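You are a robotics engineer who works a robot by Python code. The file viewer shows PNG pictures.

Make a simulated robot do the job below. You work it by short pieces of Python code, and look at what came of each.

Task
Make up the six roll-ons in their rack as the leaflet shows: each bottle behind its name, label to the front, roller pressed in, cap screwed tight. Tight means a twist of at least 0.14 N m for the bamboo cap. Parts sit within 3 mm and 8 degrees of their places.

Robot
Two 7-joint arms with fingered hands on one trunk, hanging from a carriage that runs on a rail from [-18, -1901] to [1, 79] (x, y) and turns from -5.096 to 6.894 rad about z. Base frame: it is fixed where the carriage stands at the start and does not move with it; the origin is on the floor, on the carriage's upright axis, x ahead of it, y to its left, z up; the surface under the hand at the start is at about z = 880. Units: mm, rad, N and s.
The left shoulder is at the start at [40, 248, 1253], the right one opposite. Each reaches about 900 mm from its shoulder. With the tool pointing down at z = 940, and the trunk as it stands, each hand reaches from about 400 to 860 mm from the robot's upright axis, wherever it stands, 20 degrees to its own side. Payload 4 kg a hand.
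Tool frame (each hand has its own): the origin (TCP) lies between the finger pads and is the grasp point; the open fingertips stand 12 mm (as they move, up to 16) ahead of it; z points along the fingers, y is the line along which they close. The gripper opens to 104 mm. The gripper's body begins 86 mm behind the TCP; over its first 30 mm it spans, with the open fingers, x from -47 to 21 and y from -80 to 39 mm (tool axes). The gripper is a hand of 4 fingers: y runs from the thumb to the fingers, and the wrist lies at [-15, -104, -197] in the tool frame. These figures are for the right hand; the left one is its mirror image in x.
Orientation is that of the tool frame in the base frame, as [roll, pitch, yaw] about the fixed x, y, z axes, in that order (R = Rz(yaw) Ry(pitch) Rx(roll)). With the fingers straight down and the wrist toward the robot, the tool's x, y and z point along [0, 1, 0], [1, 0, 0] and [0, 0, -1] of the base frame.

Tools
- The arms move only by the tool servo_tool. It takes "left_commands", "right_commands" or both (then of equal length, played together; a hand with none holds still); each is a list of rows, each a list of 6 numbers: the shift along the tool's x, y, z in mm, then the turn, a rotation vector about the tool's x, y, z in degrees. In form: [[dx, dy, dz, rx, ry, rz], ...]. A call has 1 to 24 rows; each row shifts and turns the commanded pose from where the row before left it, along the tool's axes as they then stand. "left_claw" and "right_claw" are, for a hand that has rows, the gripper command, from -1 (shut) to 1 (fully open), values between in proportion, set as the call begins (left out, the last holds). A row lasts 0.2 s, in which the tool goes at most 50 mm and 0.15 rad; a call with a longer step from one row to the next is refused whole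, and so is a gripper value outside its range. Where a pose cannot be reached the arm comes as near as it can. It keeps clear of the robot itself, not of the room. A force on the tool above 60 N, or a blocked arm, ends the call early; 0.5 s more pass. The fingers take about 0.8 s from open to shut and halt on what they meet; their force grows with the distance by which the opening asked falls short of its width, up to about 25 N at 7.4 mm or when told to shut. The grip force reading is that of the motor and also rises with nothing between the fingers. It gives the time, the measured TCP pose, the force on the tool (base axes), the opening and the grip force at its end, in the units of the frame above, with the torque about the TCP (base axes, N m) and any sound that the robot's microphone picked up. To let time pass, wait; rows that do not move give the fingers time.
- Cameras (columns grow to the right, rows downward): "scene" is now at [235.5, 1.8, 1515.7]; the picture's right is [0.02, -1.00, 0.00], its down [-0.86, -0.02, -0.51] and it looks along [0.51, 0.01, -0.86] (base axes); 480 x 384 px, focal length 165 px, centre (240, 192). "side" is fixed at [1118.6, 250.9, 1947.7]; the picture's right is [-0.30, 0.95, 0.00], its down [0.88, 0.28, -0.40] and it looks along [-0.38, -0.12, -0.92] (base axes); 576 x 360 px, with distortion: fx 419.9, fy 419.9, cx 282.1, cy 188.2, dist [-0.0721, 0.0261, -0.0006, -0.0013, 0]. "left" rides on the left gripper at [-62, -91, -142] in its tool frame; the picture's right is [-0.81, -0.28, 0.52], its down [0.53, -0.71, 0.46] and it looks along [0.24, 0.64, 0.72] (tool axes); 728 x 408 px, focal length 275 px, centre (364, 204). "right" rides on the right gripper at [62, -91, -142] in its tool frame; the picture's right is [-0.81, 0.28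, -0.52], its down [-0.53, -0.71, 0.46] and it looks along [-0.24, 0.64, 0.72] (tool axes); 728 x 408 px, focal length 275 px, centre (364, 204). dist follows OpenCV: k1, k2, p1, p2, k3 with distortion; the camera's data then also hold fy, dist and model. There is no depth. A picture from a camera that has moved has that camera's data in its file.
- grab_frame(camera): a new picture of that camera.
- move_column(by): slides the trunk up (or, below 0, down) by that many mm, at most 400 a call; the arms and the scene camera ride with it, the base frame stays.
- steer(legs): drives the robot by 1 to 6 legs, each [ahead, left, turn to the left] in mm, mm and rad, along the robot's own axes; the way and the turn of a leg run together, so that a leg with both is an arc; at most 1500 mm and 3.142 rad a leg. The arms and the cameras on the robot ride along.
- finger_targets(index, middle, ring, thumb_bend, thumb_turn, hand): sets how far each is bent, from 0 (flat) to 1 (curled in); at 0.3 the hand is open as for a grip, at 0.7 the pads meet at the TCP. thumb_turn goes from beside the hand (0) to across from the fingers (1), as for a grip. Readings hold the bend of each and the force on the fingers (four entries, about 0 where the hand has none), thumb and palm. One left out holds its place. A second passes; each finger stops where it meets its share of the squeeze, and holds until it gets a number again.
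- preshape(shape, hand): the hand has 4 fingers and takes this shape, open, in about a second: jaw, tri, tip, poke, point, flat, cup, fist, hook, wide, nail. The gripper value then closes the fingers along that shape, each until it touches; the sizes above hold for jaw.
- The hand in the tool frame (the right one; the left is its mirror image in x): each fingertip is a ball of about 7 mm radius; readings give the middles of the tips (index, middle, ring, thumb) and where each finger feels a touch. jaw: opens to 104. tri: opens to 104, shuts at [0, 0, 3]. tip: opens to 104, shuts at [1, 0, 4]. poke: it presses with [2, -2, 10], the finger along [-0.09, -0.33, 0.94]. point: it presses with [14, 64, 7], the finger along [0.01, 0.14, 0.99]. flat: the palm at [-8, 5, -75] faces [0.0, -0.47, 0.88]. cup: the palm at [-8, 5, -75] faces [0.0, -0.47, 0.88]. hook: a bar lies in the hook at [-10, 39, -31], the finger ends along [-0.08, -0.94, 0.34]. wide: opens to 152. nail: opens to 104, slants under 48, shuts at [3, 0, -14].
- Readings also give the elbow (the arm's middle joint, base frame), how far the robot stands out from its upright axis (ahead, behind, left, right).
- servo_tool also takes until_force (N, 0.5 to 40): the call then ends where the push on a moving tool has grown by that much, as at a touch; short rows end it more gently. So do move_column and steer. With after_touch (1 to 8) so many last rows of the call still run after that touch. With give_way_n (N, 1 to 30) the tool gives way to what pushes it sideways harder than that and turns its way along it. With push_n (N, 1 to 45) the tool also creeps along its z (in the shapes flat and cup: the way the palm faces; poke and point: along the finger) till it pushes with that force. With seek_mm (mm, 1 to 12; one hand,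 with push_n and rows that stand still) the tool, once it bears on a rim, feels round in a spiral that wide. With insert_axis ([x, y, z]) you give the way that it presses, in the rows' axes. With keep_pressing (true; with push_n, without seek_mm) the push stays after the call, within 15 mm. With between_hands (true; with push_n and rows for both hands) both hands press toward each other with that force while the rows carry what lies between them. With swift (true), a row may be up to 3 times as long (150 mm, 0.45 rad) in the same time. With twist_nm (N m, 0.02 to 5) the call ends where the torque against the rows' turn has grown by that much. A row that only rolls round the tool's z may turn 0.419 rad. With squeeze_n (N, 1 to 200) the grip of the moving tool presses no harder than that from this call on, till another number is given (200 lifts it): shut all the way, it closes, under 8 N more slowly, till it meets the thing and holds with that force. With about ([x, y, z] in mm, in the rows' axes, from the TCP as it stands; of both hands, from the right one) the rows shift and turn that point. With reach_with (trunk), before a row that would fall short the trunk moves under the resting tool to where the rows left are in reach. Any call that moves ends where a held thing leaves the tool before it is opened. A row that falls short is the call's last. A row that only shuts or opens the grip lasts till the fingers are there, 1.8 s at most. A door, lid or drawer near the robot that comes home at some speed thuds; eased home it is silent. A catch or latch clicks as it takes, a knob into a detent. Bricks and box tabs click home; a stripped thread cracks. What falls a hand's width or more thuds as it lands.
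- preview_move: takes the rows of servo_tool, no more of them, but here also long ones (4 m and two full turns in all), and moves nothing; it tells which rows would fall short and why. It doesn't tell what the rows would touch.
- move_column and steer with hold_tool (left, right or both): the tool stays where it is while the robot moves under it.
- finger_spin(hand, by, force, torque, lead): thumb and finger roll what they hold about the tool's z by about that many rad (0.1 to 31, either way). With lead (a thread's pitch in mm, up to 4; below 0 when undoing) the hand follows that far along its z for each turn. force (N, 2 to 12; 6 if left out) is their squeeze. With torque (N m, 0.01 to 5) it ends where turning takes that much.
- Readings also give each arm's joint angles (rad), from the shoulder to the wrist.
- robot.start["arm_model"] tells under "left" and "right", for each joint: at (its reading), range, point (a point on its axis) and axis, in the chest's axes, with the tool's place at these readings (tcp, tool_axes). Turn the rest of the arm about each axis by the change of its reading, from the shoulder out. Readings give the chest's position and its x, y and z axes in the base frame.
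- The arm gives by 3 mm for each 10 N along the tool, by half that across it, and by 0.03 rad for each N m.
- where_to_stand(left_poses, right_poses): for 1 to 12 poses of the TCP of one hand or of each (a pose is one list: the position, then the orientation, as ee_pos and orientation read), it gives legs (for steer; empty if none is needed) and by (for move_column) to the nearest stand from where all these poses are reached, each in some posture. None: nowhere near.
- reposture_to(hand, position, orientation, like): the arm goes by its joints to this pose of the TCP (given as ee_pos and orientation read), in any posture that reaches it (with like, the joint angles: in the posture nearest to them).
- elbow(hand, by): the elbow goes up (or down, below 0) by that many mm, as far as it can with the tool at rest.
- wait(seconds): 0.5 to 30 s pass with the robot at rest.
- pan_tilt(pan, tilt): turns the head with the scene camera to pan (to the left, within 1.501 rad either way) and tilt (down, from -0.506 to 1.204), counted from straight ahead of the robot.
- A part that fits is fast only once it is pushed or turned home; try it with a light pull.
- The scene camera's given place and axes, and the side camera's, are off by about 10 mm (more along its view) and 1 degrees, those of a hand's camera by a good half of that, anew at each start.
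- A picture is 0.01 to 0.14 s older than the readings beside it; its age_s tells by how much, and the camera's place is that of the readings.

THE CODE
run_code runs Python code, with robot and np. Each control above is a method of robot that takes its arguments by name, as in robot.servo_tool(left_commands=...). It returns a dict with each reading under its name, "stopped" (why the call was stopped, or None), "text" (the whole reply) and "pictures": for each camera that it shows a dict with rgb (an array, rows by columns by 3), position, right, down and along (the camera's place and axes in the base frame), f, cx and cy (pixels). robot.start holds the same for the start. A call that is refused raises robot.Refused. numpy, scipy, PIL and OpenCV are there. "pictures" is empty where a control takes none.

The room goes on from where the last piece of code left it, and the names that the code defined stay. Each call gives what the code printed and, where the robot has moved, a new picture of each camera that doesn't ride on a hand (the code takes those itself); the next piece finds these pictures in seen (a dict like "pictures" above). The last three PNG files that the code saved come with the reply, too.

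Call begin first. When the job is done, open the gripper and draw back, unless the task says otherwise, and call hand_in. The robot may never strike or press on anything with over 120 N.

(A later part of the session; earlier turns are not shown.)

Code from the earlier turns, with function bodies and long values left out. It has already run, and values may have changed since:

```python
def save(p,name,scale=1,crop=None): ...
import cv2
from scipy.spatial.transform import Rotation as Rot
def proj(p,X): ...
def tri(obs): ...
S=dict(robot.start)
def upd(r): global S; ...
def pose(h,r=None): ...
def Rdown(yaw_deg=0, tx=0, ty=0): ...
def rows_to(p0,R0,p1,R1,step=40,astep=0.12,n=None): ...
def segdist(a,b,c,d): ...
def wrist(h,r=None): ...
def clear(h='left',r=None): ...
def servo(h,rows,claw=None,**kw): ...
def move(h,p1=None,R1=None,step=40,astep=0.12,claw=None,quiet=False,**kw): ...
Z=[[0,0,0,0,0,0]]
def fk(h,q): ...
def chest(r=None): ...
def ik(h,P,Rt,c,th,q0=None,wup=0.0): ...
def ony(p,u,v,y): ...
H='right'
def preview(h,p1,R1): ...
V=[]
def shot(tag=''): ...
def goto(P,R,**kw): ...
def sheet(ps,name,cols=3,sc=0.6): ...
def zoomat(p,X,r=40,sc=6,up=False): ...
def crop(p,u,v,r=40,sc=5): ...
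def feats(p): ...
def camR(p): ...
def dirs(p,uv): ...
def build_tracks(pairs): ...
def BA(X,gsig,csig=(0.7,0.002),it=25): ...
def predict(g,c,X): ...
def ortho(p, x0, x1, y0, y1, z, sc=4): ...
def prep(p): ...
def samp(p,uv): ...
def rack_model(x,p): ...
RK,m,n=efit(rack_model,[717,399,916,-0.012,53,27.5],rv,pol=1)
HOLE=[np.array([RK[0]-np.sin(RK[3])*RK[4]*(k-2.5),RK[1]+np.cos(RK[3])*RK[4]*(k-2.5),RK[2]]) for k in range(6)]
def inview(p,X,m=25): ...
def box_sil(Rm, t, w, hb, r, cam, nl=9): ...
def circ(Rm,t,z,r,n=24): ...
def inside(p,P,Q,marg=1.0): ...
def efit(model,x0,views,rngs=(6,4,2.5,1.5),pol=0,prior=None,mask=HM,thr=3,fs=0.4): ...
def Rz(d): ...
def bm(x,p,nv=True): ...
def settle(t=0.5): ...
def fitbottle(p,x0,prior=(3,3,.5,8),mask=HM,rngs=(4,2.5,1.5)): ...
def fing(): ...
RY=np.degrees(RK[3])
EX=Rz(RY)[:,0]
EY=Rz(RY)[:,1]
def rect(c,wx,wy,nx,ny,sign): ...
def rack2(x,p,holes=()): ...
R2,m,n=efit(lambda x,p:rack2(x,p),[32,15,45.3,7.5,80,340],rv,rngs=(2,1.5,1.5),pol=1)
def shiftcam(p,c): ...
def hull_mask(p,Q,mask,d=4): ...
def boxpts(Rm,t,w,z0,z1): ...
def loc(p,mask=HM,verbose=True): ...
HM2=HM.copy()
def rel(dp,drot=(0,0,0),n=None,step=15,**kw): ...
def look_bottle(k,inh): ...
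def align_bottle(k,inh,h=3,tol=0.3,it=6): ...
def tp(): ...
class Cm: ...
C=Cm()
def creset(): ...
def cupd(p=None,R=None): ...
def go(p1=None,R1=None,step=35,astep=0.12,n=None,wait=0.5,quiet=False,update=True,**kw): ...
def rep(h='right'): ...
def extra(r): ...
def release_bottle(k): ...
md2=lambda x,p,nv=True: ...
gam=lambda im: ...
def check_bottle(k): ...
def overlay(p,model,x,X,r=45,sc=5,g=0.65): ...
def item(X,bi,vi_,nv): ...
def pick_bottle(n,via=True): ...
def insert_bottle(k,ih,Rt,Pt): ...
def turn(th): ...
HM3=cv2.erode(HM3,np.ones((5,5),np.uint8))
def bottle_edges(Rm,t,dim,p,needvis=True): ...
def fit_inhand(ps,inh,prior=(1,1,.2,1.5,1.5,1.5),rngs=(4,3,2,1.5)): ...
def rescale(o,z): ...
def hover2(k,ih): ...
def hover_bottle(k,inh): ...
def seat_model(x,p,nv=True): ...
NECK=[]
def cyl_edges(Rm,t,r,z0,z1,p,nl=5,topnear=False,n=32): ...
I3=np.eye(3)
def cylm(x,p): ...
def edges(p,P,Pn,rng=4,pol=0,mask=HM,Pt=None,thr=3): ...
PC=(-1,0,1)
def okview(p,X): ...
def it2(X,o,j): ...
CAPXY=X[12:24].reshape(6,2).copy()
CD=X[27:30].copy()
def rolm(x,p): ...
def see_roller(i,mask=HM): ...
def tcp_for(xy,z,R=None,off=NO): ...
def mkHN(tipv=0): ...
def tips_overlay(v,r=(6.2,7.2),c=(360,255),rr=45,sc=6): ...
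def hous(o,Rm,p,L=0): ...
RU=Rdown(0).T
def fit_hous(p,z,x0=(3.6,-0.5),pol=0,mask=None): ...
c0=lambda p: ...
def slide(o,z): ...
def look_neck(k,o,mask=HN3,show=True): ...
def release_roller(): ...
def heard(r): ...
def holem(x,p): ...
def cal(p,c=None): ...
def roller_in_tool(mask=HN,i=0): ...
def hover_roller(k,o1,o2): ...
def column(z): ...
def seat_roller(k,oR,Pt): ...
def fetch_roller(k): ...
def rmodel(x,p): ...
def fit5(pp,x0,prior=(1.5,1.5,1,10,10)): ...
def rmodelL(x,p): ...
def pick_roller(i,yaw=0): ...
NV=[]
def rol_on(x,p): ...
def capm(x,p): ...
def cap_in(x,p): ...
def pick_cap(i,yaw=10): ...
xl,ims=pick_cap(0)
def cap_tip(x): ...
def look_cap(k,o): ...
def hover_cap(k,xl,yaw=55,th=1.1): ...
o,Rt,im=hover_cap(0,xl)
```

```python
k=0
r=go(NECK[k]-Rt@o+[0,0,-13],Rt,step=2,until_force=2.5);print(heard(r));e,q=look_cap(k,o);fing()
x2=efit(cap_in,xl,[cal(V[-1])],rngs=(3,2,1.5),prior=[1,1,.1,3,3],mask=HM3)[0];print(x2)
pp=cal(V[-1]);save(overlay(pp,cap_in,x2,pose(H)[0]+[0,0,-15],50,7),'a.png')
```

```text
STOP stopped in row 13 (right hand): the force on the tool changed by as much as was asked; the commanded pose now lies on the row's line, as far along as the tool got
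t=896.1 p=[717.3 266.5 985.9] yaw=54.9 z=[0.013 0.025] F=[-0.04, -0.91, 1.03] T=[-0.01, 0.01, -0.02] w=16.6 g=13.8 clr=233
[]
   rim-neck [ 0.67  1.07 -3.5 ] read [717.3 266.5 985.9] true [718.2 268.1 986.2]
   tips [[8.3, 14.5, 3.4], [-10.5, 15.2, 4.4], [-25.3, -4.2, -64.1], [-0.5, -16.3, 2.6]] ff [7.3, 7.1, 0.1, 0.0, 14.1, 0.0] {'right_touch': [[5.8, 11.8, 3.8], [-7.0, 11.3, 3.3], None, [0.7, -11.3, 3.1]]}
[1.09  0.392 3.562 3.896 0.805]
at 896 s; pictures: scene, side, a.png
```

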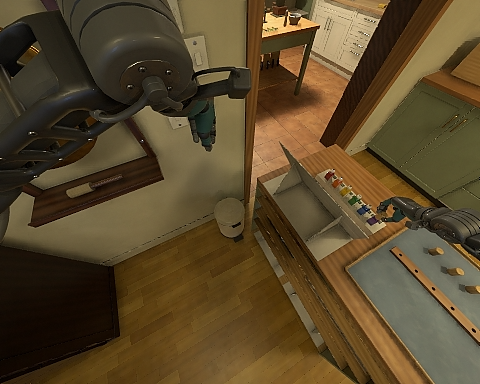

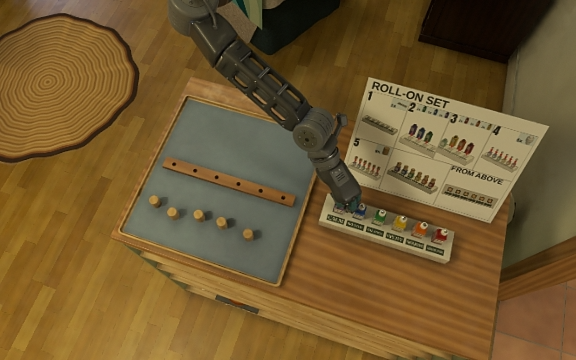

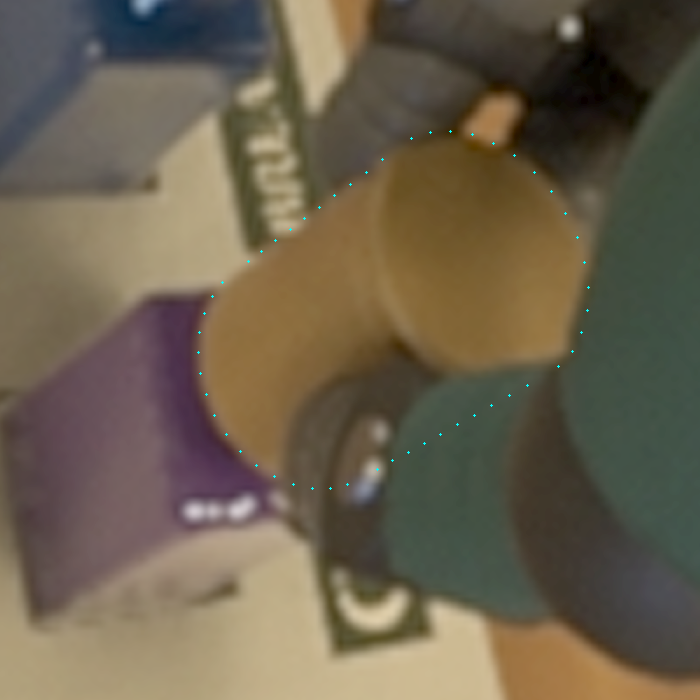

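```python
def spin_rows(deg,n,ax=(0,0.8,3.5)):
    # clockwise from above (deg>0) about the world vertical through the tool point ax
    p0,R0=C.p.copy(),C.R.copy();c=p0+R0@np.array(ax);rows=[];p,R=p0,R0
    for j in range(1,n+1):
        Q=Rz(-deg*j/n);p1=c+Q@(p0-c);R1=Q@R0;rows+=rows_to(p,R,p1,R1,n=1);p,R=p1,R1
    return rows,p,R
def yaw_now():
    R=pose(H)[1];return np.degrees(np.arctan2(R[1,1],R[0,1]))
def twist(deg,n,**kw):
    rows,p,R=spin_rows(deg,n);y0=yaw_now();r=servo(H,rows,**kw);T=r['right_wrist_torque'];F=r['right_ft_force']
    if r['stopped'] or 'push_n' in kw: creset()
    else: C.p,C.R=p,R
    print(f"   turn {y0:.0f}->{yaw_now():.1f} p={pose(H)[0]} T={T} F={F} w={S['right_gripper_width']} g={S['right_grasp_force']} clr={clear(H):.0f}",r['stopped'],heard(r));return r
servo(H,Z*2,-1,squeeze_n=9)
for j in range(3):
    r=twist(30,6,push_n=2.5,twist_nm=0.1);extra(r)
    if r['stopped']: break
settle();rep();fing();e,q=look_cap(k,o);print(S['right_joint angles'])
pp=cal(V[-1]);save(overlay(pp,cap_in,x2,pose(H)[0]+[0,0,-15],50,7),'a.png')
```

```text
turn 55->25.0 p=[717.  266.6 985.8] T=[-0.01, 0.03, 0.03] F=[0.3, -1.0, 2.4] w=15.7 g=8.7 clr=182 None []
   turn 25->-5.2 p=[716.1 266.9 986.5] T=[0.03, -0.04, 0.03] F=[1.7, -1.2, 1.0] w=16.2 g=9.4 clr=156 None []
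   turn -5->-34.9 p=[716.8 268.4 985. ] T=[0.0, -0.01, 0.0] F=[0.1, -1.1, 2.4] w=16.3 g=8.5 clr=160 None []
t=902.3 p=[716.7 268.5 985. ] yaw=-34.8 z=[ 0.023 -0.008] F=[0.71, -1.02, 1.81] T=[0.01, -0.01, 0.04] w=16.3 g=9.0 clr=160
   tips [[8.6, 14.9, 4.0], [-8.0, 14.7, 3.5], [-25.3, -4.2, -64.1], [1.0, -17.1, 2.9]] ff [6.8, 5.0, 0.0, 0.1, 8.8, 0.0] {'right_touch': [[5.8, 11.6, 3.5], [-5.9, 11.0, 3.5], None, [1.5, -12.4, 3.2]]}
   (loc rejected) [ 2.516 -0.704 -5.848]
   rim-neck [ 0.55  1.8  -3.95] read [716.7 268.5 985. ] true [715.9 269.  985.7]
[1.011, 1.204, -1.241, 1.602, -2.351, 1.724, -1.033]
at 902 s; pictures: scene, side, a.png
```

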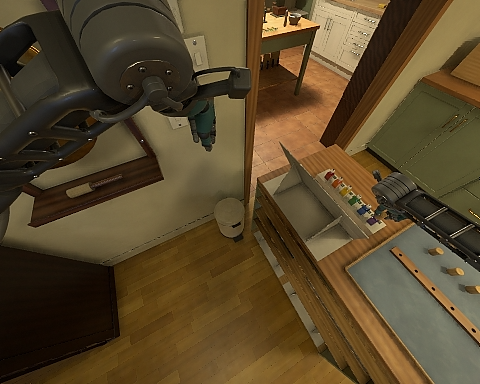

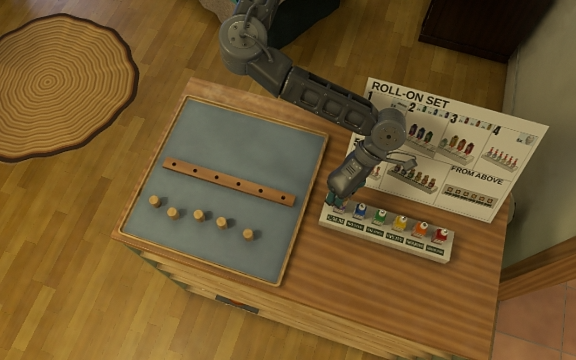

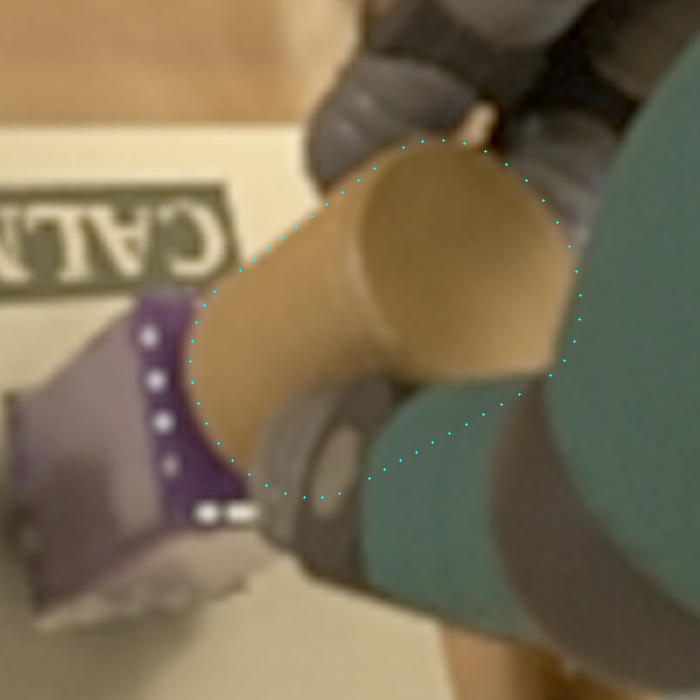

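```python
AX=np.array([0,0.8,0])
def regrip(k,yaw,sq=9,z=None):
    z=pose(H)[0][2] if z is None else z
    servo(H,Z*3,-0.42)
    R=Rdown(yaw);P=np.r_[HOLE[k][:2],z]-R@AX
    go(P,R,astep=0.13,quiet=True,wait=0.5)
    servo(H,Z*2,-1,squeeze_n=5);servo(H,Z*2,-1,squeeze_n=sq)
def run_down(k,y0=55,y1=-35,nmax=6,z=None):
    tot=0
    for s_ in range(nmax):
        regrip(k,y0,z=z)
        r=twist(y0-y1,int((y0-y1)/5),push_n=2,twist_nm=0.08);tot+=y0-yaw_now()
        if r['stopped']: break
    print('turned',round(tot));return r
r=run_down(0,nmax=3,z=984.5);extra(r);settle();rep();fing()
pp=cal(shot('c'));save(gam(crop(pp,350,260,50,7)),'a.png')
```

```text
turn 55->-35.1 p=[716.5 267.3 983.5] T=[-0.02, -0.03, 0.03] F=[1.7, 0.0, 2.6] w=16.5 g=8.9 clr=164 None []
   turn 55->-35.2 p=[716.3 269.5 981.9] T=[-0.02, -0.05, 0.03] F=[0.4, 0.8, 3.1] w=14.8 g=9.1 clr=161 None []
   turn 55->-34.7 p=[714.4 267.3 984.4] T=[-0.03, -0.01, 0.02] F=[0.8, 0.0, 2.8] w=17.1 g=8.7 clr=161 None []
turned 270
t=935.4 p=[714.5 267.3 984.4] yaw=-34.7 z=[-0.002  0.002] F=[1.03, -0.02, 2.02] T=[-0.01, 0.0, 0.01] w=17.1 g=9.0 clr=161
   tips [[8.3, 11.2, 3.6], [-9.7, 16.4, 3.6], [-25.4, -3.6, -65.8], [0.0, -18.1, 3.0]] ff [3.8, 6.4, 0.0, 0.0, 8.3, 0.0] {'right_touch': [[5.8, 7.6, 4.3], [-7.8, 10.6, 3.2], None, [-2.2, -11.9, 2.3]]}
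at 935 s; pictures: scene, side, a.png
```

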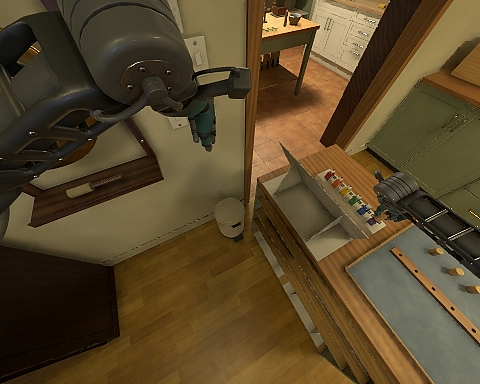

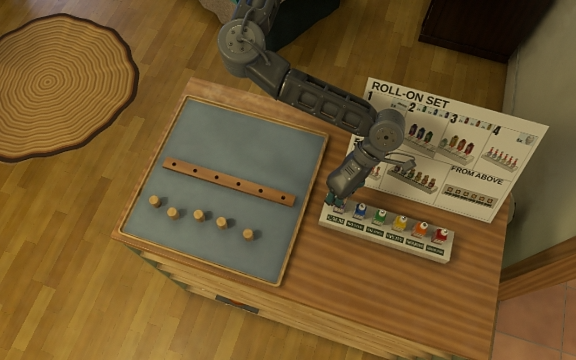

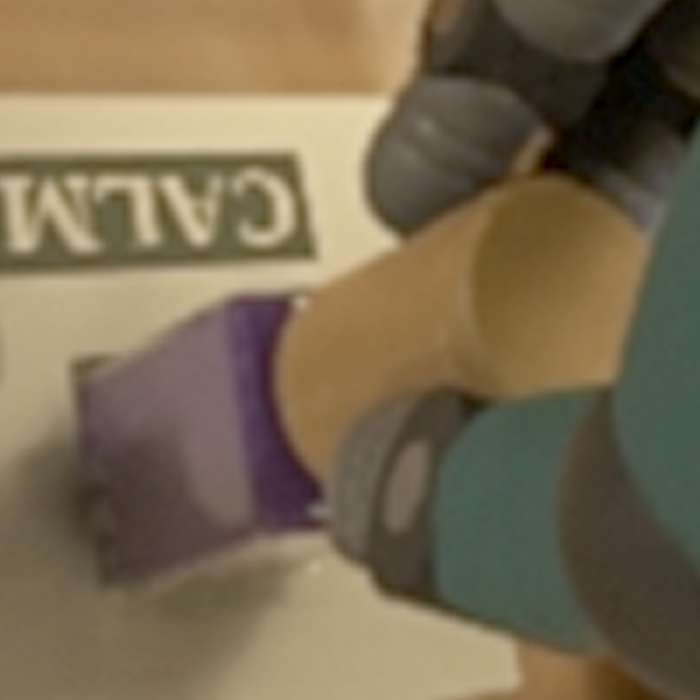

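```python
servo(H,Z*3,-0.3);go(C.p+[0,0,45],step=10,quiet=True)
def cap_w(x,p):
    Rm=Rot.from_rotvec(np.radians([x[3],x[4],0])).as_matrix()
    return cyl_edges(Rm,np.array(x[:3]),CD[0],0,CD[2]-CD[1],p,nl=10)
def survey_cap(k,views,z0=961):
    qs=[]
    for d,yw in views:
        go(np.r_[HOLE[k][:2],0]+d,Rdown(yw),quiet=True);qs.append(loc(cal(shot('c'))))
    x,m,n=efit(cap_w,[*NECK[k][:2],z0,0,0],qs,rngs=(5,3,2,1.5),prior=[3,3,4,8,8]);print('cap',k,x[:2]-HOLE[k][:2],x[2:],round(m,2),n)
    return x,qs
x,qs=survey_cap(0,[([-10,-30,1035],10),([-20,-70,1010],10),([10,-50,1030],45)])
sheet([overlay(q,cap_w,x,x[:3]+[0,0,5],45,5) for q in qs],'a.png',3,1)
```

```text
loc [-0.82  0.36 -0.62  0.75  0.1  -0.14] med 0.06 84
   loc [-0.4  -0.88 -1.36 -0.06  0.08 -1.53] med 0.07 62
   loc [ 1.28  1.19  0.1   0.11 -0.38 -0.84] med 0.08 78
cap 0 [-0.366  0.332] [959.929  -0.46    3.406] 0.18 [40, 43, 41]
at 945 s; pictures: scene, side, a.png
```

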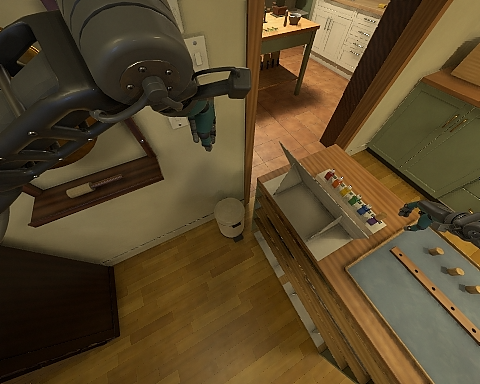

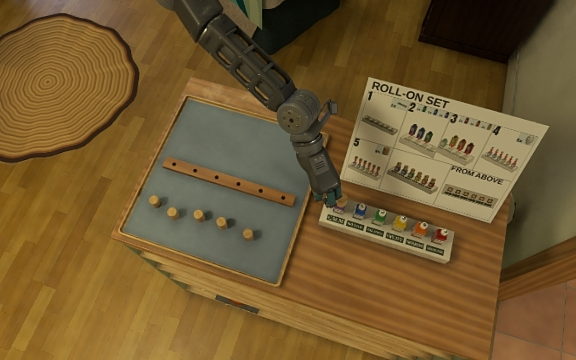

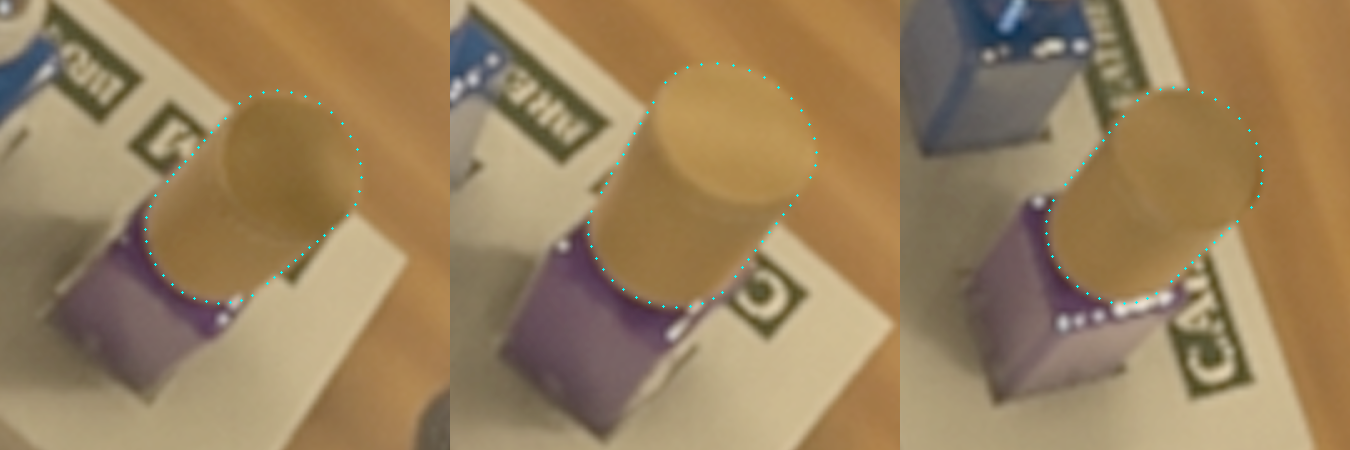

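```python
k=0
go(np.r_[HOLE[k][:2],1020]-Rdown(55)@AX,Rdown(55),quiet=True);go(np.r_[HOLE[k][:2],1008]-Rdown(55)@AX,quiet=True)
r=go(np.r_[HOLE[k][:2],982.5]-Rdown(55)@AX,step=8,until_force=3);assert not r['stopped']
def run_down(k,y0=55,y1=-35,nmax=6,z=982.5,dz=0.65):
    tot=0
    for s_ in range(nmax):
        regrip(k,y0,z=z-dz*s_);z0=pose(H)[0][2]
        r=twist(y0-y1,int((y0-y1)/5),push_n=2,twist_nm=0.08);tot+=y0-yaw_now()
        if r['stopped']: break
    print('turned',round(tot));return r
r=run_down(0,nmax=4);extra(r);settle();rep();fing()
pp=cal(shot('c'));save(gam(crop(pp,350,260,50,7)),'a.png')
```

```text
t=949.0 p=[716.2 267.  983.1] yaw=54.7 z=[-0.003  0.006] F=[0.12, 0.13, -0.47] T=[0.03, 0.01, -0.01] w=37.7 g=0.2 clr=233
   turn 55->-35.1 p=[715.7 268.4 981.8] T=[0.01, -0.06, -0.01] F=[1.6, -1.0, 1.8] w=17.7 g=6.4 clr=159 None []
   turn 55->-34.8 p=[716.2 269.5 980.1] T=[-0.02, -0.03, 0.08] F=[0.3, 1.2, 1.8] w=16.1 g=9.1 clr=160 None []
   turn 55->-35.2 p=[716.9 268.8 980.4] T=[-0.02, -0.04, 0.04] F=[0.8, 0.6, 2.3] w=17.5 g=9.0 clr=159 None []
   turn 55->-34.7 p=[716.7 269.  979.2] T=[0.02, 0.02, -0.03] F=[1.2, -0.4, 2.2] w=18.0 g=9.4 clr=158 None []
turned 360
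t=991.9 p=[716.9 269.1 979.5] yaw=-34.7 z=[0.001 0.002] F=[0.47, 0.36, 2.21] T=[0.0, -0.03, 0.01] w=16.7 g=8.6 clr=158
   tips [[9.5, 13.1, 4.4], [-9.3, 17.6, 4.0], [-25.0, -3.9, -65.0], [-0.1, -17.2, 2.5]] ff [2.7, 6.5, 0.1, 0.0, 8.1, 0.0] {'right_touch': [[5.2, 9.8, 4.0], [-7.9, 11.6, 4.3], None, [-1.6, -11.1, 2.7]]}
at 992 s; pictures: scene, side, a.png
```

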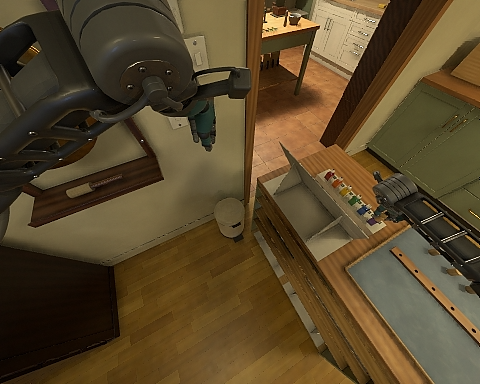

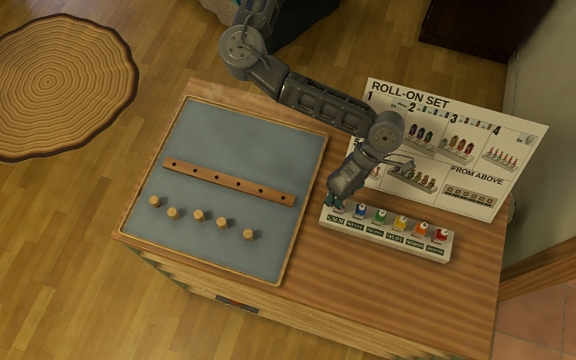

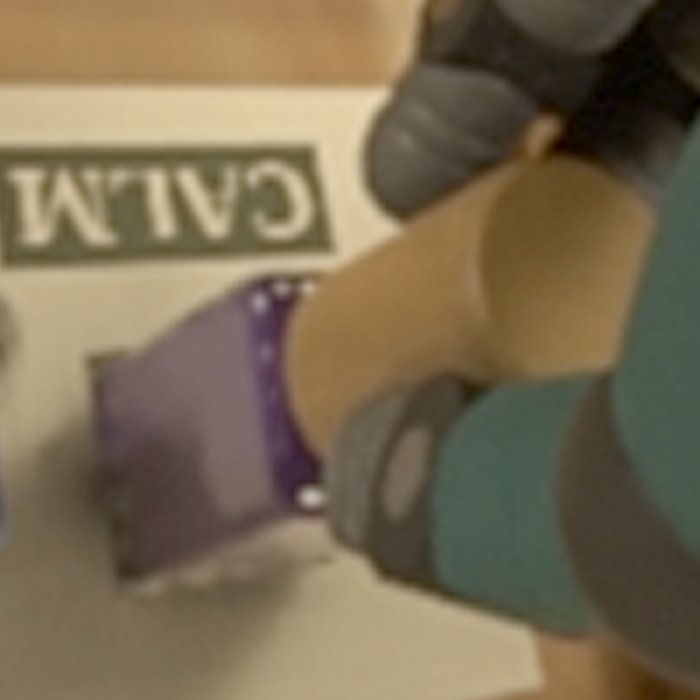

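```python
servo(H,Z*3,-0.3);go(C.p+[0,0,48],step=10,quiet=True)
SV=[([-10,-30,1035],10),([-20,-70,1010],10),([10,-50,1030],45)]
x,qs=survey_cap(0,SV,958)
sheet([overlay(q,cap_w,x,x[:3]+[0,0,5],45,5) for q in qs],'a.png',3,1)
```

```text
loc [ 0.37 -0.79 -0.71 -0.31  0.08  0.33] med 0.06 87
   loc [-0.04  0.05  0.29  0.53 -0.48 -0.78] med 0.08 62
   loc [ 0.52  0.25  0.96  0.22 -0.52  0.41] med 0.09 78
cap 0 [-0.565  0.017] [957.621  -0.48    2.919] 0.19 [36, 42, 34]
at 1001 s; pictures: scene, side, a.png
```

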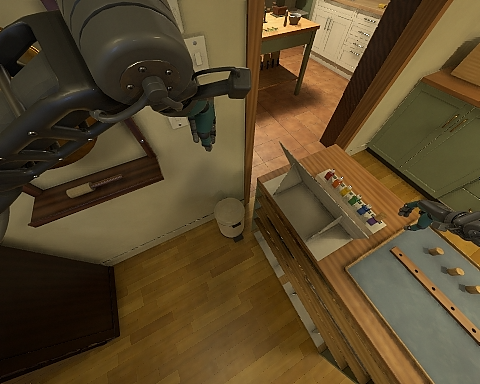

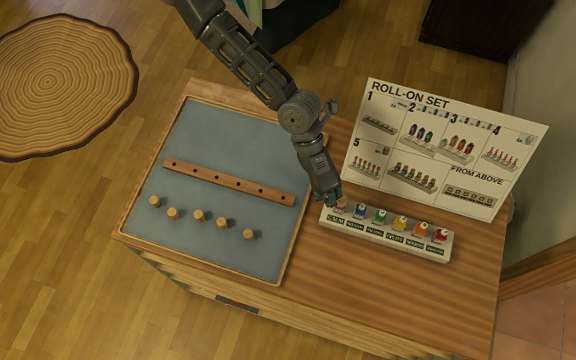

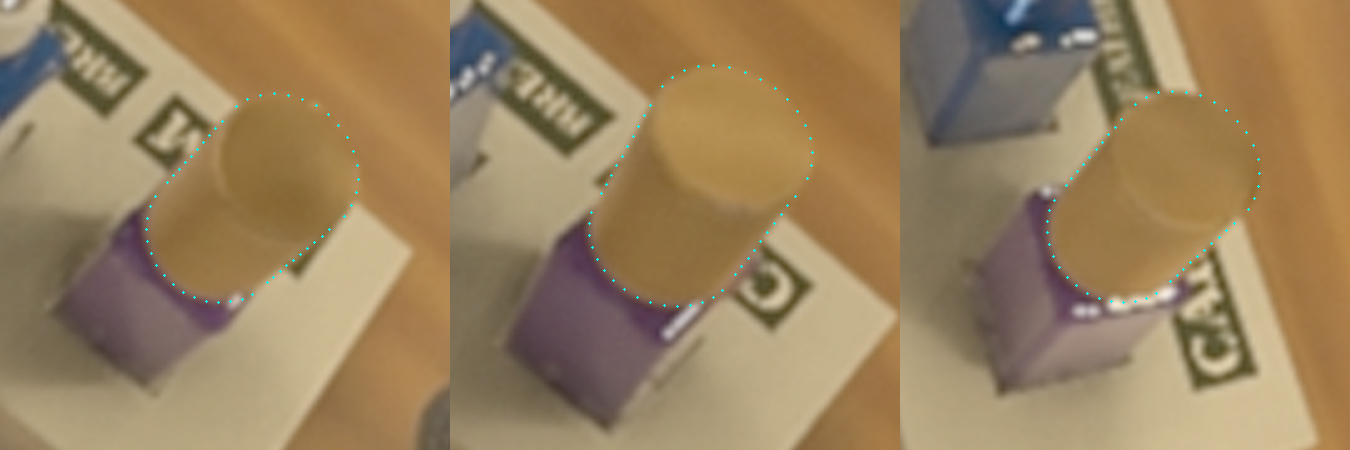

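```python
def down_on_cap(k,z,yaw=55):
    R=Rdown(yaw)
    go(np.r_[HOLE[k][:2],1020]-R@AX,R,quiet=True);go(np.r_[HOLE[k][:2],1008]-R@AX,quiet=True)
    r=go(np.r_[HOLE[k][:2],z]-R@AX,step=8,until_force=3,quiet=True);assert not r['stopped']
down_on_cap(0,980)
r=run_down(0,nmax=5,z=980,dz=0.6);extra(r);settle(1);rep();fing()
```

```text
turn 55->-34.8 p=[716.4 268.  979.3] T=[-0.01, 0.02, 0.07] F=[1.2, -0.3, 0.4] w=18.9 g=9.1 clr=155 None []
   turn 55->-35.2 p=[715.5 269.5 978.1] T=[-0.02, -0.03, 0.05] F=[1.3, -0.6, 1.6] w=16.4 g=7.0 clr=156 None []
   turn 55->-34.9 p=[717.5 266.7 979. ] T=[0.0, 0.01, 0.0] F=[0.9, -0.5, 1.8] w=17.2 g=9.0 clr=158 None []
   turn 55->-35.1 p=[716.6 268.2 976.1] T=[-0.03, 0.0, 0.01] F=[1.2, 0.3, 1.6] w=16.1 g=6.7 clr=154 None []
   turn 55->28.3 p=[716.4 269.6 975.3] T=[0.03, -0.02, 0.09] F=[1.0, 1.1, -0.5] w=13.7 g=9.7 clr=186 stopped in row 6 (right hand): the torque grew by the amount asked; the commanded pose is now the measured one []
turned 387
   >> stopped in row 6 (right hand): the torque grew by the amount asked; the commanded pose is now the measured one
t=1056.9 p=[716.5 269.6 975.4] yaw=28.3 z=[0.004 0.003] F=[0.1, 1.28, -0.05] T=[0.02, -0.03, 0.08] w=13.7 g=8.5 clr=186
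   tips [[8.3, 11.7, 3.6], [-9.9, 17.3, 4.6], [-24.9, -4.2, -64.9], [0.8, -16.2, 3.6]] ff [3.4, 6.9, 0.0, 0.0, 8.6, 0.1] {'right_touch': [[4.8, 7.4, 4.3], [-7.5, 12.3, 5.1], None, [-0.9, -10.5, 2.4]]}
at 1057 s; pictures: scene, side
```

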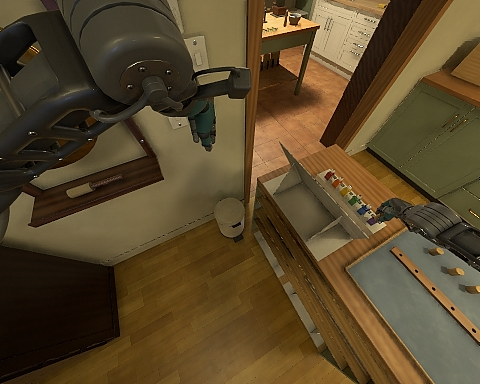

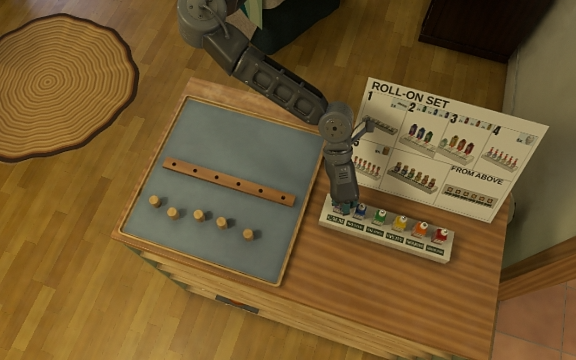

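```python
def torque(n=6):
    T=[];Fs=[]
    for j in range(n):
        r=servo(H,Z);T.append(r['right_wrist_torque']);Fs.append(r['right_ft_force'])
    return np.mean(T,0),np.mean(Fs,0)
def tighten(k,z,yaw=50,sq=22,goal=0.19,maxdeg=70,step=3):
    servo(H,Z*3,-0.42);R=Rdown(yaw);go(np.r_[HOLE[k][:2],z]-R@AX,R,astep=0.13,quiet=True)
    T0,F0=torque(10);print('   zero',T0,F0)
    servo(H,Z*2,-1,squeeze_n=5);servo(H,Z*2,-1,squeeze_n=12);servo(H,Z*3,-1,squeeze_n=sq);fing();log=[]
    for d in range(step,maxdeg,step):
        rows,p,R=spin_rows(step,2);r=servo(H,rows);C.p,C.R=p,R
        T,F=torque(5);log.append(T[2]);print(f"   {d} yaw={yaw_now():.1f} T={T} F={F} w={S['right_gripper_width']} g={S['right_grasp_force']}",r['stopped'] or '',heard(r) or '')
        if r['stopped'] or heard(r): break
        if T[2]>goal-0.02:
            T,F=torque(15);print('      held',T)
            if T[2]>goal-0.01: break
        if len(log)>5 and log[-1]>0.06 and max(log[-3:])<max(log[:-3])+0.005: print('   plateau');break
    fing();return T[2]
tq=tighten(0,977.5)
```

```text
zero [0.003 0.004 0.001] [ 0.05 -0.01 -0.06]
   tips [[10.1, 13.8, 2.9], [-9.4, 15.8, 4.2], [-25.0, -4.6, -65.3], [-0.2, -15.3, 3.1]] ff [8.3, 10.4, 0.0, 0.0, 18.3, 0.0] {'right_touch': [[7.3, 10.3, 2.8], [-6.1, 12.6, 4.2], None, [0.4, -10.8, 2.3]]}
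   3 yaw=46.9 T=[ 0.032 -0.028  0.032] F=[1.04 0.66 0.26] w=15.0 g=15.6  
   6 yaw=43.9 T=[ 0.002 -0.02   0.1  ] F=[1.1  0.14 0.04] w=14.5 g=21.7  
   9 yaw=41.3 T=[ 0.024 -0.018  0.132] F=[ 1.76  0.38 -0.48] w=14.9 g=21.6  
   12 yaw=38.1 T=[ 0.03  -0.028  0.15 ] F=[1.62 1.5  1.14] w=14.9 g=22.3  
   15 yaw=35.4 T=[ 0.03  -0.03   0.182] F=[ 1.44  1.1  -0.34] w=14.6 g=21.6  
      held [ 0.034 -0.017  0.149]
   18 yaw=32.3 T=[ 0.056 -0.036  0.17 ] F=[ 0.88  2.62 -0.32] w=14.7 g=22.2  
   21 yaw=29.3 T=[ 0.042 -0.028  0.154] F=[1.54 1.44 0.44] w=14.6 g=21.5  
   24 yaw=26.0 T=[-0.04  -0.088  0.044] F=[ 4.26  5.44 -0.18] w=2.9 g=22.2  
   27 yaw=23.0 T=[ 0.012 -0.028  0.038] F=[7.6  8.1  0.92] w=0.0 g=21.6  
   30 yaw=20.0 T=[-0.014 -0.01   0.06 ] F=[8.16 7.82 1.2 ] w=0.0 g=21.9  
   33 yaw=17.0 T=[-0.004 -0.032  0.018] F=[8.24 7.06 1.24] w=0.0 g=22.0  
   36 yaw=14.2 T=[ 0.008 -0.024  0.05 ] F=[7.96 6.78 1.94] w=0.0 g=22.4  
   39 yaw=10.9 T=[ 0.006 -0.02   0.058] F=[7.74 7.   1.3 ] w=0.0 g=22.0  
   42 yaw=8.1 T=[ 0.022 -0.018  0.06 ] F=[8.18 5.26 1.34] w=0.0 g=22.5  
   45 yaw=4.7 T=[ 0.    -0.024  0.044] F=[8.14 5.42 1.98] w=0.0 g=21.8  
   48 yaw=1.7 T=[-0.008 -0.006  0.054] F=[7.94 5.04 1.76] w=0.0 g=22.2  
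   51 yaw=-1.2 T=[ 0.006 -0.006  0.056] F=[7.94 5.2  1.62] w=0.0 g=22.4  
   54 yaw=-3.9 T=[-0.008 -0.016  0.064] F=[8.3  4.92 2.42] w=0.0 g=22.2  
   plateau
   tips [[10.8, 9.3, 5.1], [-6.9, 3.5, 1.9], [-25.1, -4.5, -66.0], [5.3, 5.0, -1.3]] ff [0.1, 12.8, 0.0, 0.0, 0.1, 0.0] {'right_touch': [None, [-5.1, 1.1, 2.2], None, None]}
at 1116 s; pictures: scene, side
```

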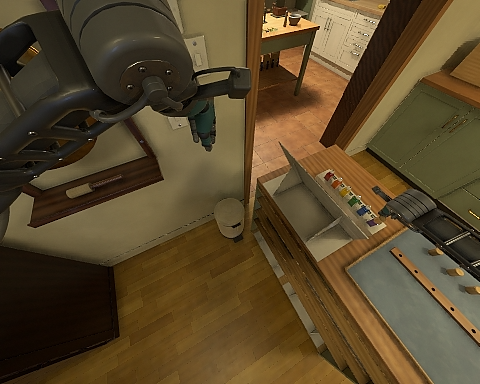

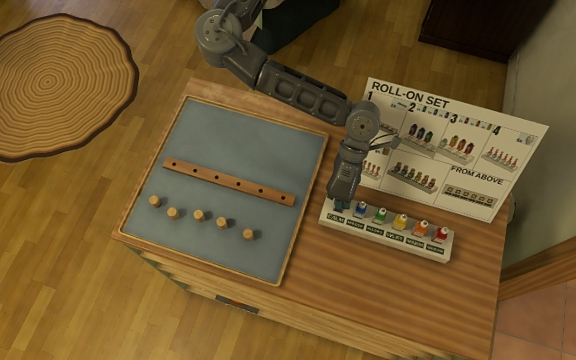

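```python
pp=cal(shot('c'));a0=gam(crop(pp,350,260,60,5))
servo(H,Z*4,-0.1);rep();fing();creset()
pp=cal(shot('c'));a1=gam(crop(pp,350,260,60,5))
sheet([a0,a1],'a.png',2,1)
```

```text
t=1118.8 p=[717.9 267.5 980.5] yaw=-3.9 z=[ 0.006 -0.001] F=[2.28, 1.86, 0.39] T=[0.02, -0.01, 0.02] w=48.1 g=0.0 clr=159
   tips [[8.0, 31.4, 3.8], [-9.2, 31.1, 4.0], [-25.1, -6.9, -56.1], [-0.3, -32.2, 3.5]] ff [0.0, 0.1, 0.0, 0.0, 0.1, 0.1] {}
at 1119 s; pictures: scene, side, a.png
```

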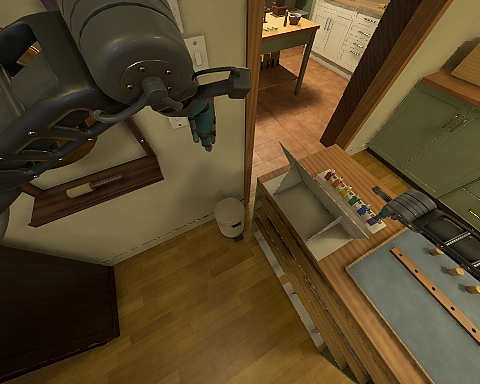

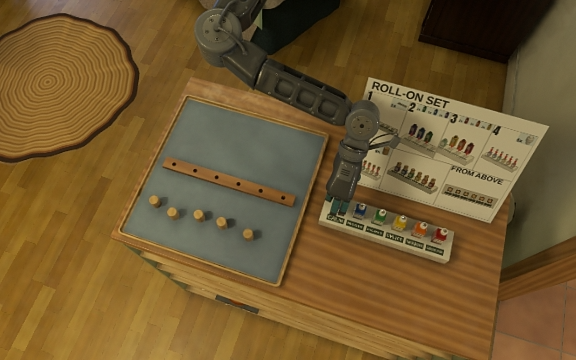

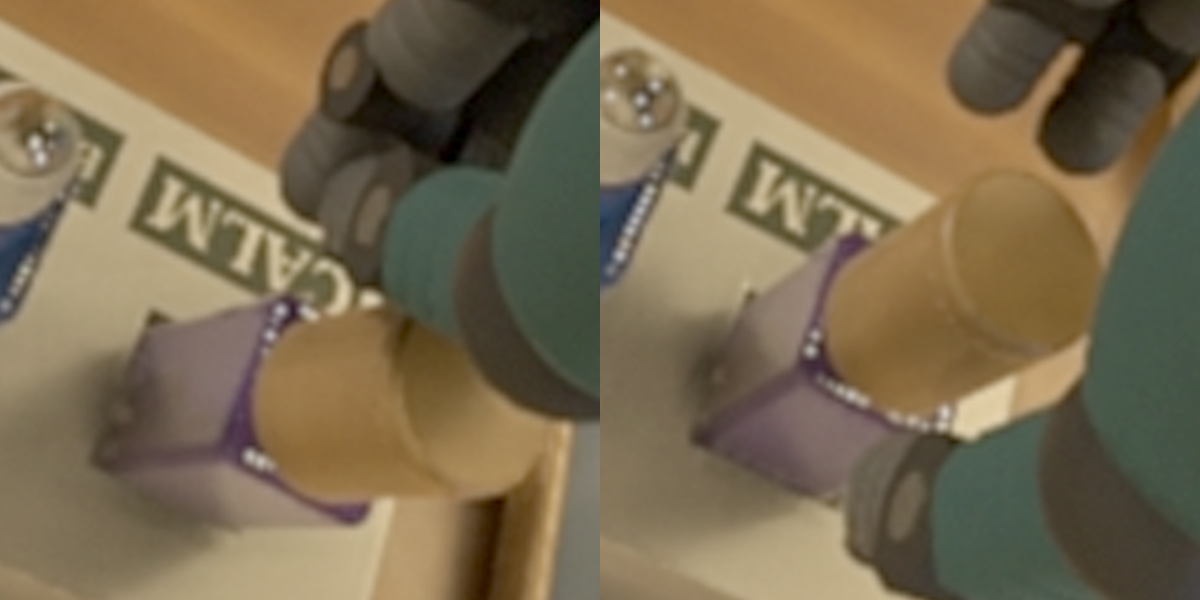

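```python
go(C.p+[0,0,52],step=12,quiet=True);servo(H,Z*2,-0.3)
qs=[]
for P,yw in [([707,237,1035],10),([697,197,1015],10),([740,260,1040],35),([770,330,1035],10),([760,430,1030],5)]:
    go(P,Rdown(yw),quiet=True);qs.append(cal(shot('c')))
HOLE0=[h.copy() for h in HOLE];RK0=RK.copy()
def rack_shift(qs):
    P0,N0,T0,_=rack2(R2,None,())
    def md(x,p):
        f=lambda L:(L-RK[:3])@Rz(x[2]).T+RK[:3]+[x[0],x[1],0]
        P=f(P0);v=np.ones(len(P),bool)
        for k in range(6): v&=~inside(p,P,boxpts(Rz(RY),f(HOLE[k]),26,0,72),3)
        return P,f(N0),f(T0),v
    def md3(x,p,nv=True):
        if nv: return md(x,p)
        return ((P0-RK[:3])@Rz(x[2]).T+RK[:3]+[x[0],x[1],0],)
    x,m,n=efit(md3,[0,0,0],qs,rngs=(8,5,3,2),pol=1,mask=HM2);print('rack shift',x,round(m,2),n);return x,md
xs,md=rack_shift(qs)
im=qs[2]['rgb'].copy();im=cv2.resize(im,None,fx=1.5,fy=1.5);P,_,_,v=md(xs,qs[2])
for a,b in proj(qs[2],P[v])*1.5: cv2.circle(im,(int(a),int(b)),1,(0,255,255),-1)
save(im,'a.png')
```

```text
rack shift [-0.321 -0.898 -0.169] 0.38 [71, 54, 76, 143, 116]
at 1131 s; pictures: scene, side, a.png
```

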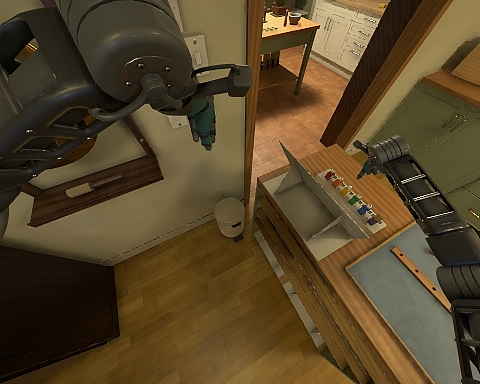

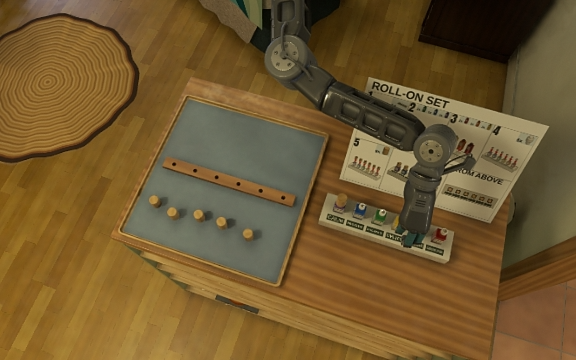

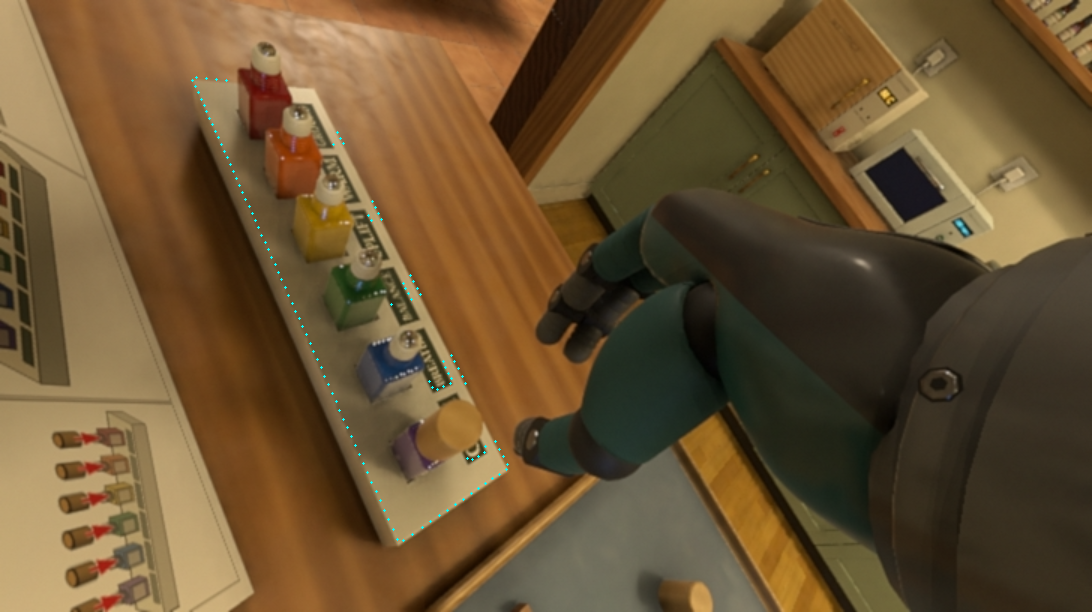

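```python
def set_rack(x):
    global RY,EX,EY
    f=lambda L:(L-RK[:3])@Rz(x[2]).T+RK[:3]+[x[0],x[1],0]
    for k in range(6): HOLE[k]=f(HOLE[k]);NECK[k]=f(NECK[k])
    RK[:2]+=x[:2];RK[3]+=np.radians(x[2]);RY=np.degrees(RK[3]);EX=Rz(RY)[:,0];EY=Rz(RY)[:,1]
set_rack(xs*0.6)
def tips(): 
    t=S.get('right_touch');return f"tips {S['right_fingertips'][0]} {S['right_fingertips'][1]} {S['right_fingertips'][3]} ff {S['right_finger forces'][:5]}"
def snug(k,z,yaw=45,goal=0.19,deg=24,off=(0,0),n=None):
    servo(H,Z*3,-0.42);R=Rdown(yaw);go(np.r_[HOLE[k][:2],z]-R@(AX+[*off,0]),R,astep=0.13,quiet=True)
    servo(H,Z*2,-1,squeeze_n=5);servo(H,Z*2,-0.85,squeeze_n=12);servo(H,Z*2,-0.85,squeeze_n=25)
    T,F=torque(3);print('   start',T,F,'w',S['right_gripper_width'],'g',S['right_grasp_force'],tips())
    r=twist(deg,n or int(deg/2.5),twist_nm=goal);Ts=[r['right_wrist_torque'][2]];print('     ',tips())
    for j in range(3):
        r2=servo(H,Z);Ts.append(r2['right_wrist_torque'][2])
    print('      Tz',Ts,np.mean(Ts).round(3),S['right_ft_force'],tips())
    servo(H,Z*3,-0.42);return r,np.mean(Ts)
go([*HOLE[0][:2],1040],Rdown(45),quiet=True);down_on_cap(0,977,45)
r,T=snug(0,977,off=(1.5,0),deg=20)
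```

```text
start [ 0.003 -0.043 -0.013] [ 0.4    0.167 -0.6  ] w 12.7 g 16.3 tips [9.6, 14.1, 4.1] [-7.6, 13.1, 3.4] [-0.3, -16.5, 2.9] ff [10.7, 8.5, 0.0, 0.0, 17.6]
   turn 45->25.2 p=[718.3 264.9 976.5] T=[0.01, -0.03, 0.15] F=[0.3, 1.4, 2.6] w=12.0 g=14.3 clr=186 None []
      tips [9.8, 12.0, 4.0] [-9.1, 14.2, 3.1] [-3.0, -17.8, 2.5] ff [11.3, 6.8, 0.0, 0.1, 14.5]
      Tz [0.15, 0.17, 0.23, 0.18] 0.182 [0.6, 1.4, -0.4] tips [9.7, 14.1, 5.0] [-9.2, 11.8, 3.8] [0.7, -16.9, 2.5] ff [17.1, 8.3, 0.1, 0.1, 17.3]
at 1150 s; pictures: scene, side
```

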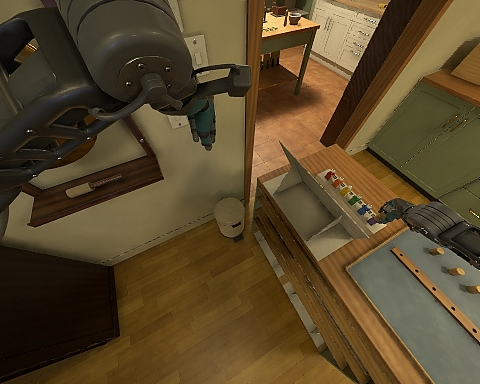

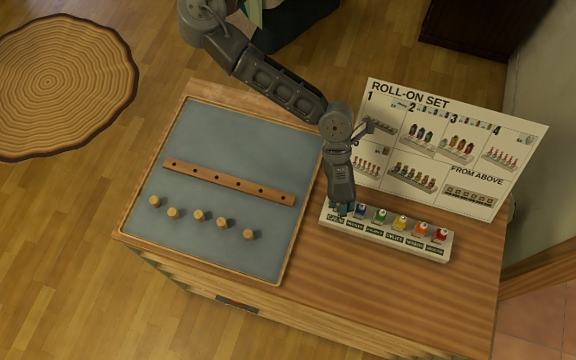

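```python
def snug(k,z,yaw=45,goal=0.21,deg=22,off=(2,0),n=None,claw=-0.97):
    servo(H,Z*3,-0.42);R=Rdown(yaw);go(np.r_[HOLE[k][:2],z]-R@(AX+[*off,0]),R,astep=0.13,quiet=True)
    servo(H,Z*2,-1,squeeze_n=5);servo(H,Z*2,-0.85,squeeze_n=12);servo(H,Z*3,claw,squeeze_n=25)
    T,F=torque(2);print('   start',T,F,'w',S['right_gripper_width'],'g',S['right_grasp_force'],tips())
    r=twist(deg,n or int(deg/2.5),twist_nm=goal);Ts=[r['right_wrist_torque'][2]];print('     ',tips())
    for j in range(4):
        if S['right_gripper_width']<9: break
        r2=servo(H,Z);Ts.append(r2['right_wrist_torque'][2])
    print('      Tz',Ts,np.mean(Ts).round(3),S['right_ft_force'],tips())
    servo(H,Z*3,-0.42);return r,np.mean(Ts)
r,T=snug(0,976.5)
```

```text
start [ 0.02  -0.015  0.   ] [ 0.35  0.1  -0.25] w 14.7 g 17.5 tips [10.3, 15.5, 3.9] [-9.3, 13.0, 3.9] [-0.7, -16.0, 2.8] ff [10.0, 6.4, 0.0, 0.0, 15.5]
   turn 45->23.6 p=[715.7 264.  973.6] T=[0.02, -0.04, 0.18] F=[-1.4, 0.1, -0.3] w=13.2 g=24.7 clr=179 None []
      tips [9.6, 14.5, 4.8] [-9.2, 14.1, 3.6] [-3.0, -15.1, 1.8] ff [17.1, 10.8, 0.0, 0.1, 25.1]
      Tz [0.18, 0.24, 0.15, -0.02, -0.17] 0.076 [0.1, -7.4, 0.6] tips [6.0, 17.9, 3.5] [-8.5, -0.7, -3.8] [3.8, -12.7, 2.0] ff [19.3, 0.1, 0.0, 0.1, 19.3]
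at 1163 s; pictures: scene, side
```

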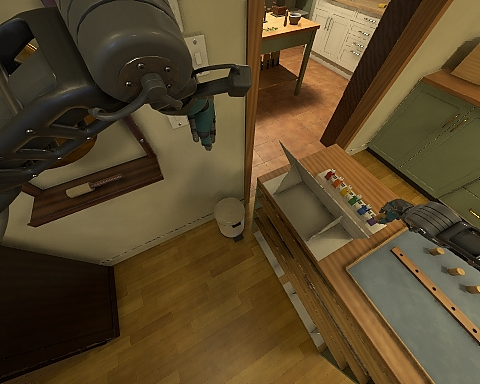

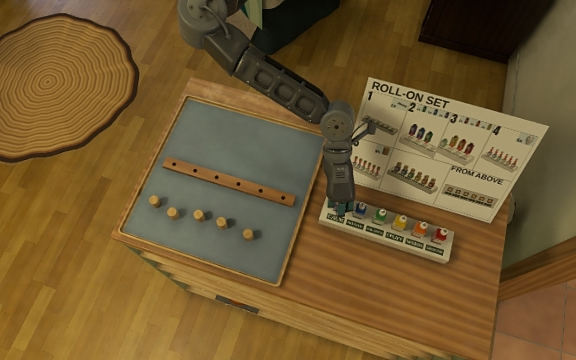

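```python
def snug(k,z,yaw=45,goal=0.2,deg=20,off=(1,0),claw=-0.86,extra_reads=2):
    servo(H,Z*3,-0.42);R=Rdown(yaw);go(np.r_[HOLE[k][:2],z]-R@(AX+[*off,0]),R,astep=0.13,quiet=True)
    servo(H,Z*2,-1,squeeze_n=5);servo(H,Z*2,-0.82,squeeze_n=12);servo(H,Z*2,claw,squeeze_n=20)
    print('   start',S['right_wrist_torque'],S['right_ft_force'],'w',S['right_gripper_width'],'g',S['right_grasp_force'],tips())
    r=twist(deg,int(deg/2.5),twist_nm=goal);Ts=[r['right_wrist_torque'][2]];print('     ',tips())
    for j in range(extra_reads):
        ft=np.array(S['right_fingertips'])
        if abs(ft[0,1]-ft[1,1])>4 or S['right_gripper_width']<10: break
        r2=servo(H,Z);Ts.append(r2['right_wrist_torque'][2])
    print('      Tz',Ts,np.mean(Ts).round(3),S['right_ft_force'],tips())
    servo(H,Z*3,-0.42);return r,np.mean(Ts)
creset()
for j in range(2): r,T=snug(0,977)
```

```text
start [0.0, -0.02, -0.05] [-0.5, -0.4, -0.2] w 13.8 g 20.0 tips [8.8, 10.6, 4.0] [-7.7, 15.2, 4.2] [0.0, -17.2, 3.1] ff [7.3, 12.4, 0.1, 0.1, 18.5]
   turn 45->25.8 p=[713.9 269.7 976.1] T=[0.02, -0.03, 0.19] F=[-0.6, -1.7, -0.3] w=13.2 g=20.1 clr=182 stopped in row 8 (right hand): the torque grew by the amount asked; the commanded pose is now the measured one []
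      tips [8.8, 10.6, 4.0] [-8.5, 14.4, 4.0] [-2.2, -17.6, 3.4] ff [11.6, 12.0, 0.0, 0.0, 19.4]
      Tz [0.19, 0.21, -0.02] 0.127 [2.2, 6.2, -0.2] tips [8.9, 6.9, 2.2] [-9.5, 6.4, 0.7] [9.4, -1.4, -2.3] ff [0.0, 4.1, 0.1, 0.0, 0.0]
   start [0.01, 0.01, 0.03] [-0.1, -0.4, -0.1] w 12.8 g 12.3 tips [10.2, 15.1, 4.5] [-8.9, 7.8, 4.1] [0.1, -16.9, 3.4] ff [8.6, 4.7, 0.0, 0.0, 10.9]
   turn 44->24.8 p=[717.4 264.3 978.7] T=[0.02, 0.01, 0.1] F=[-0.7, -3.7, -0.3] w=10.3 g=13.7 clr=184 None []
      tips [9.0, 15.2, 4.2] [-8.8, 2.2, 1.5] [-2.9, -14.8, 2.6] ff [12.5, 5.0, 0.1, 0.1, 14.5]
      Tz [0.1] 0.1 [-0.7, -3.7, -0.3] tips [9.0, 15.2, 4.2] [-8.8, 2.2, 1.5] [-2.9, -14.8, 2.6] ff [12.5, 5.0, 0.1, 0.1, 14.5]
at 1184 s; pictures: scene, side
```

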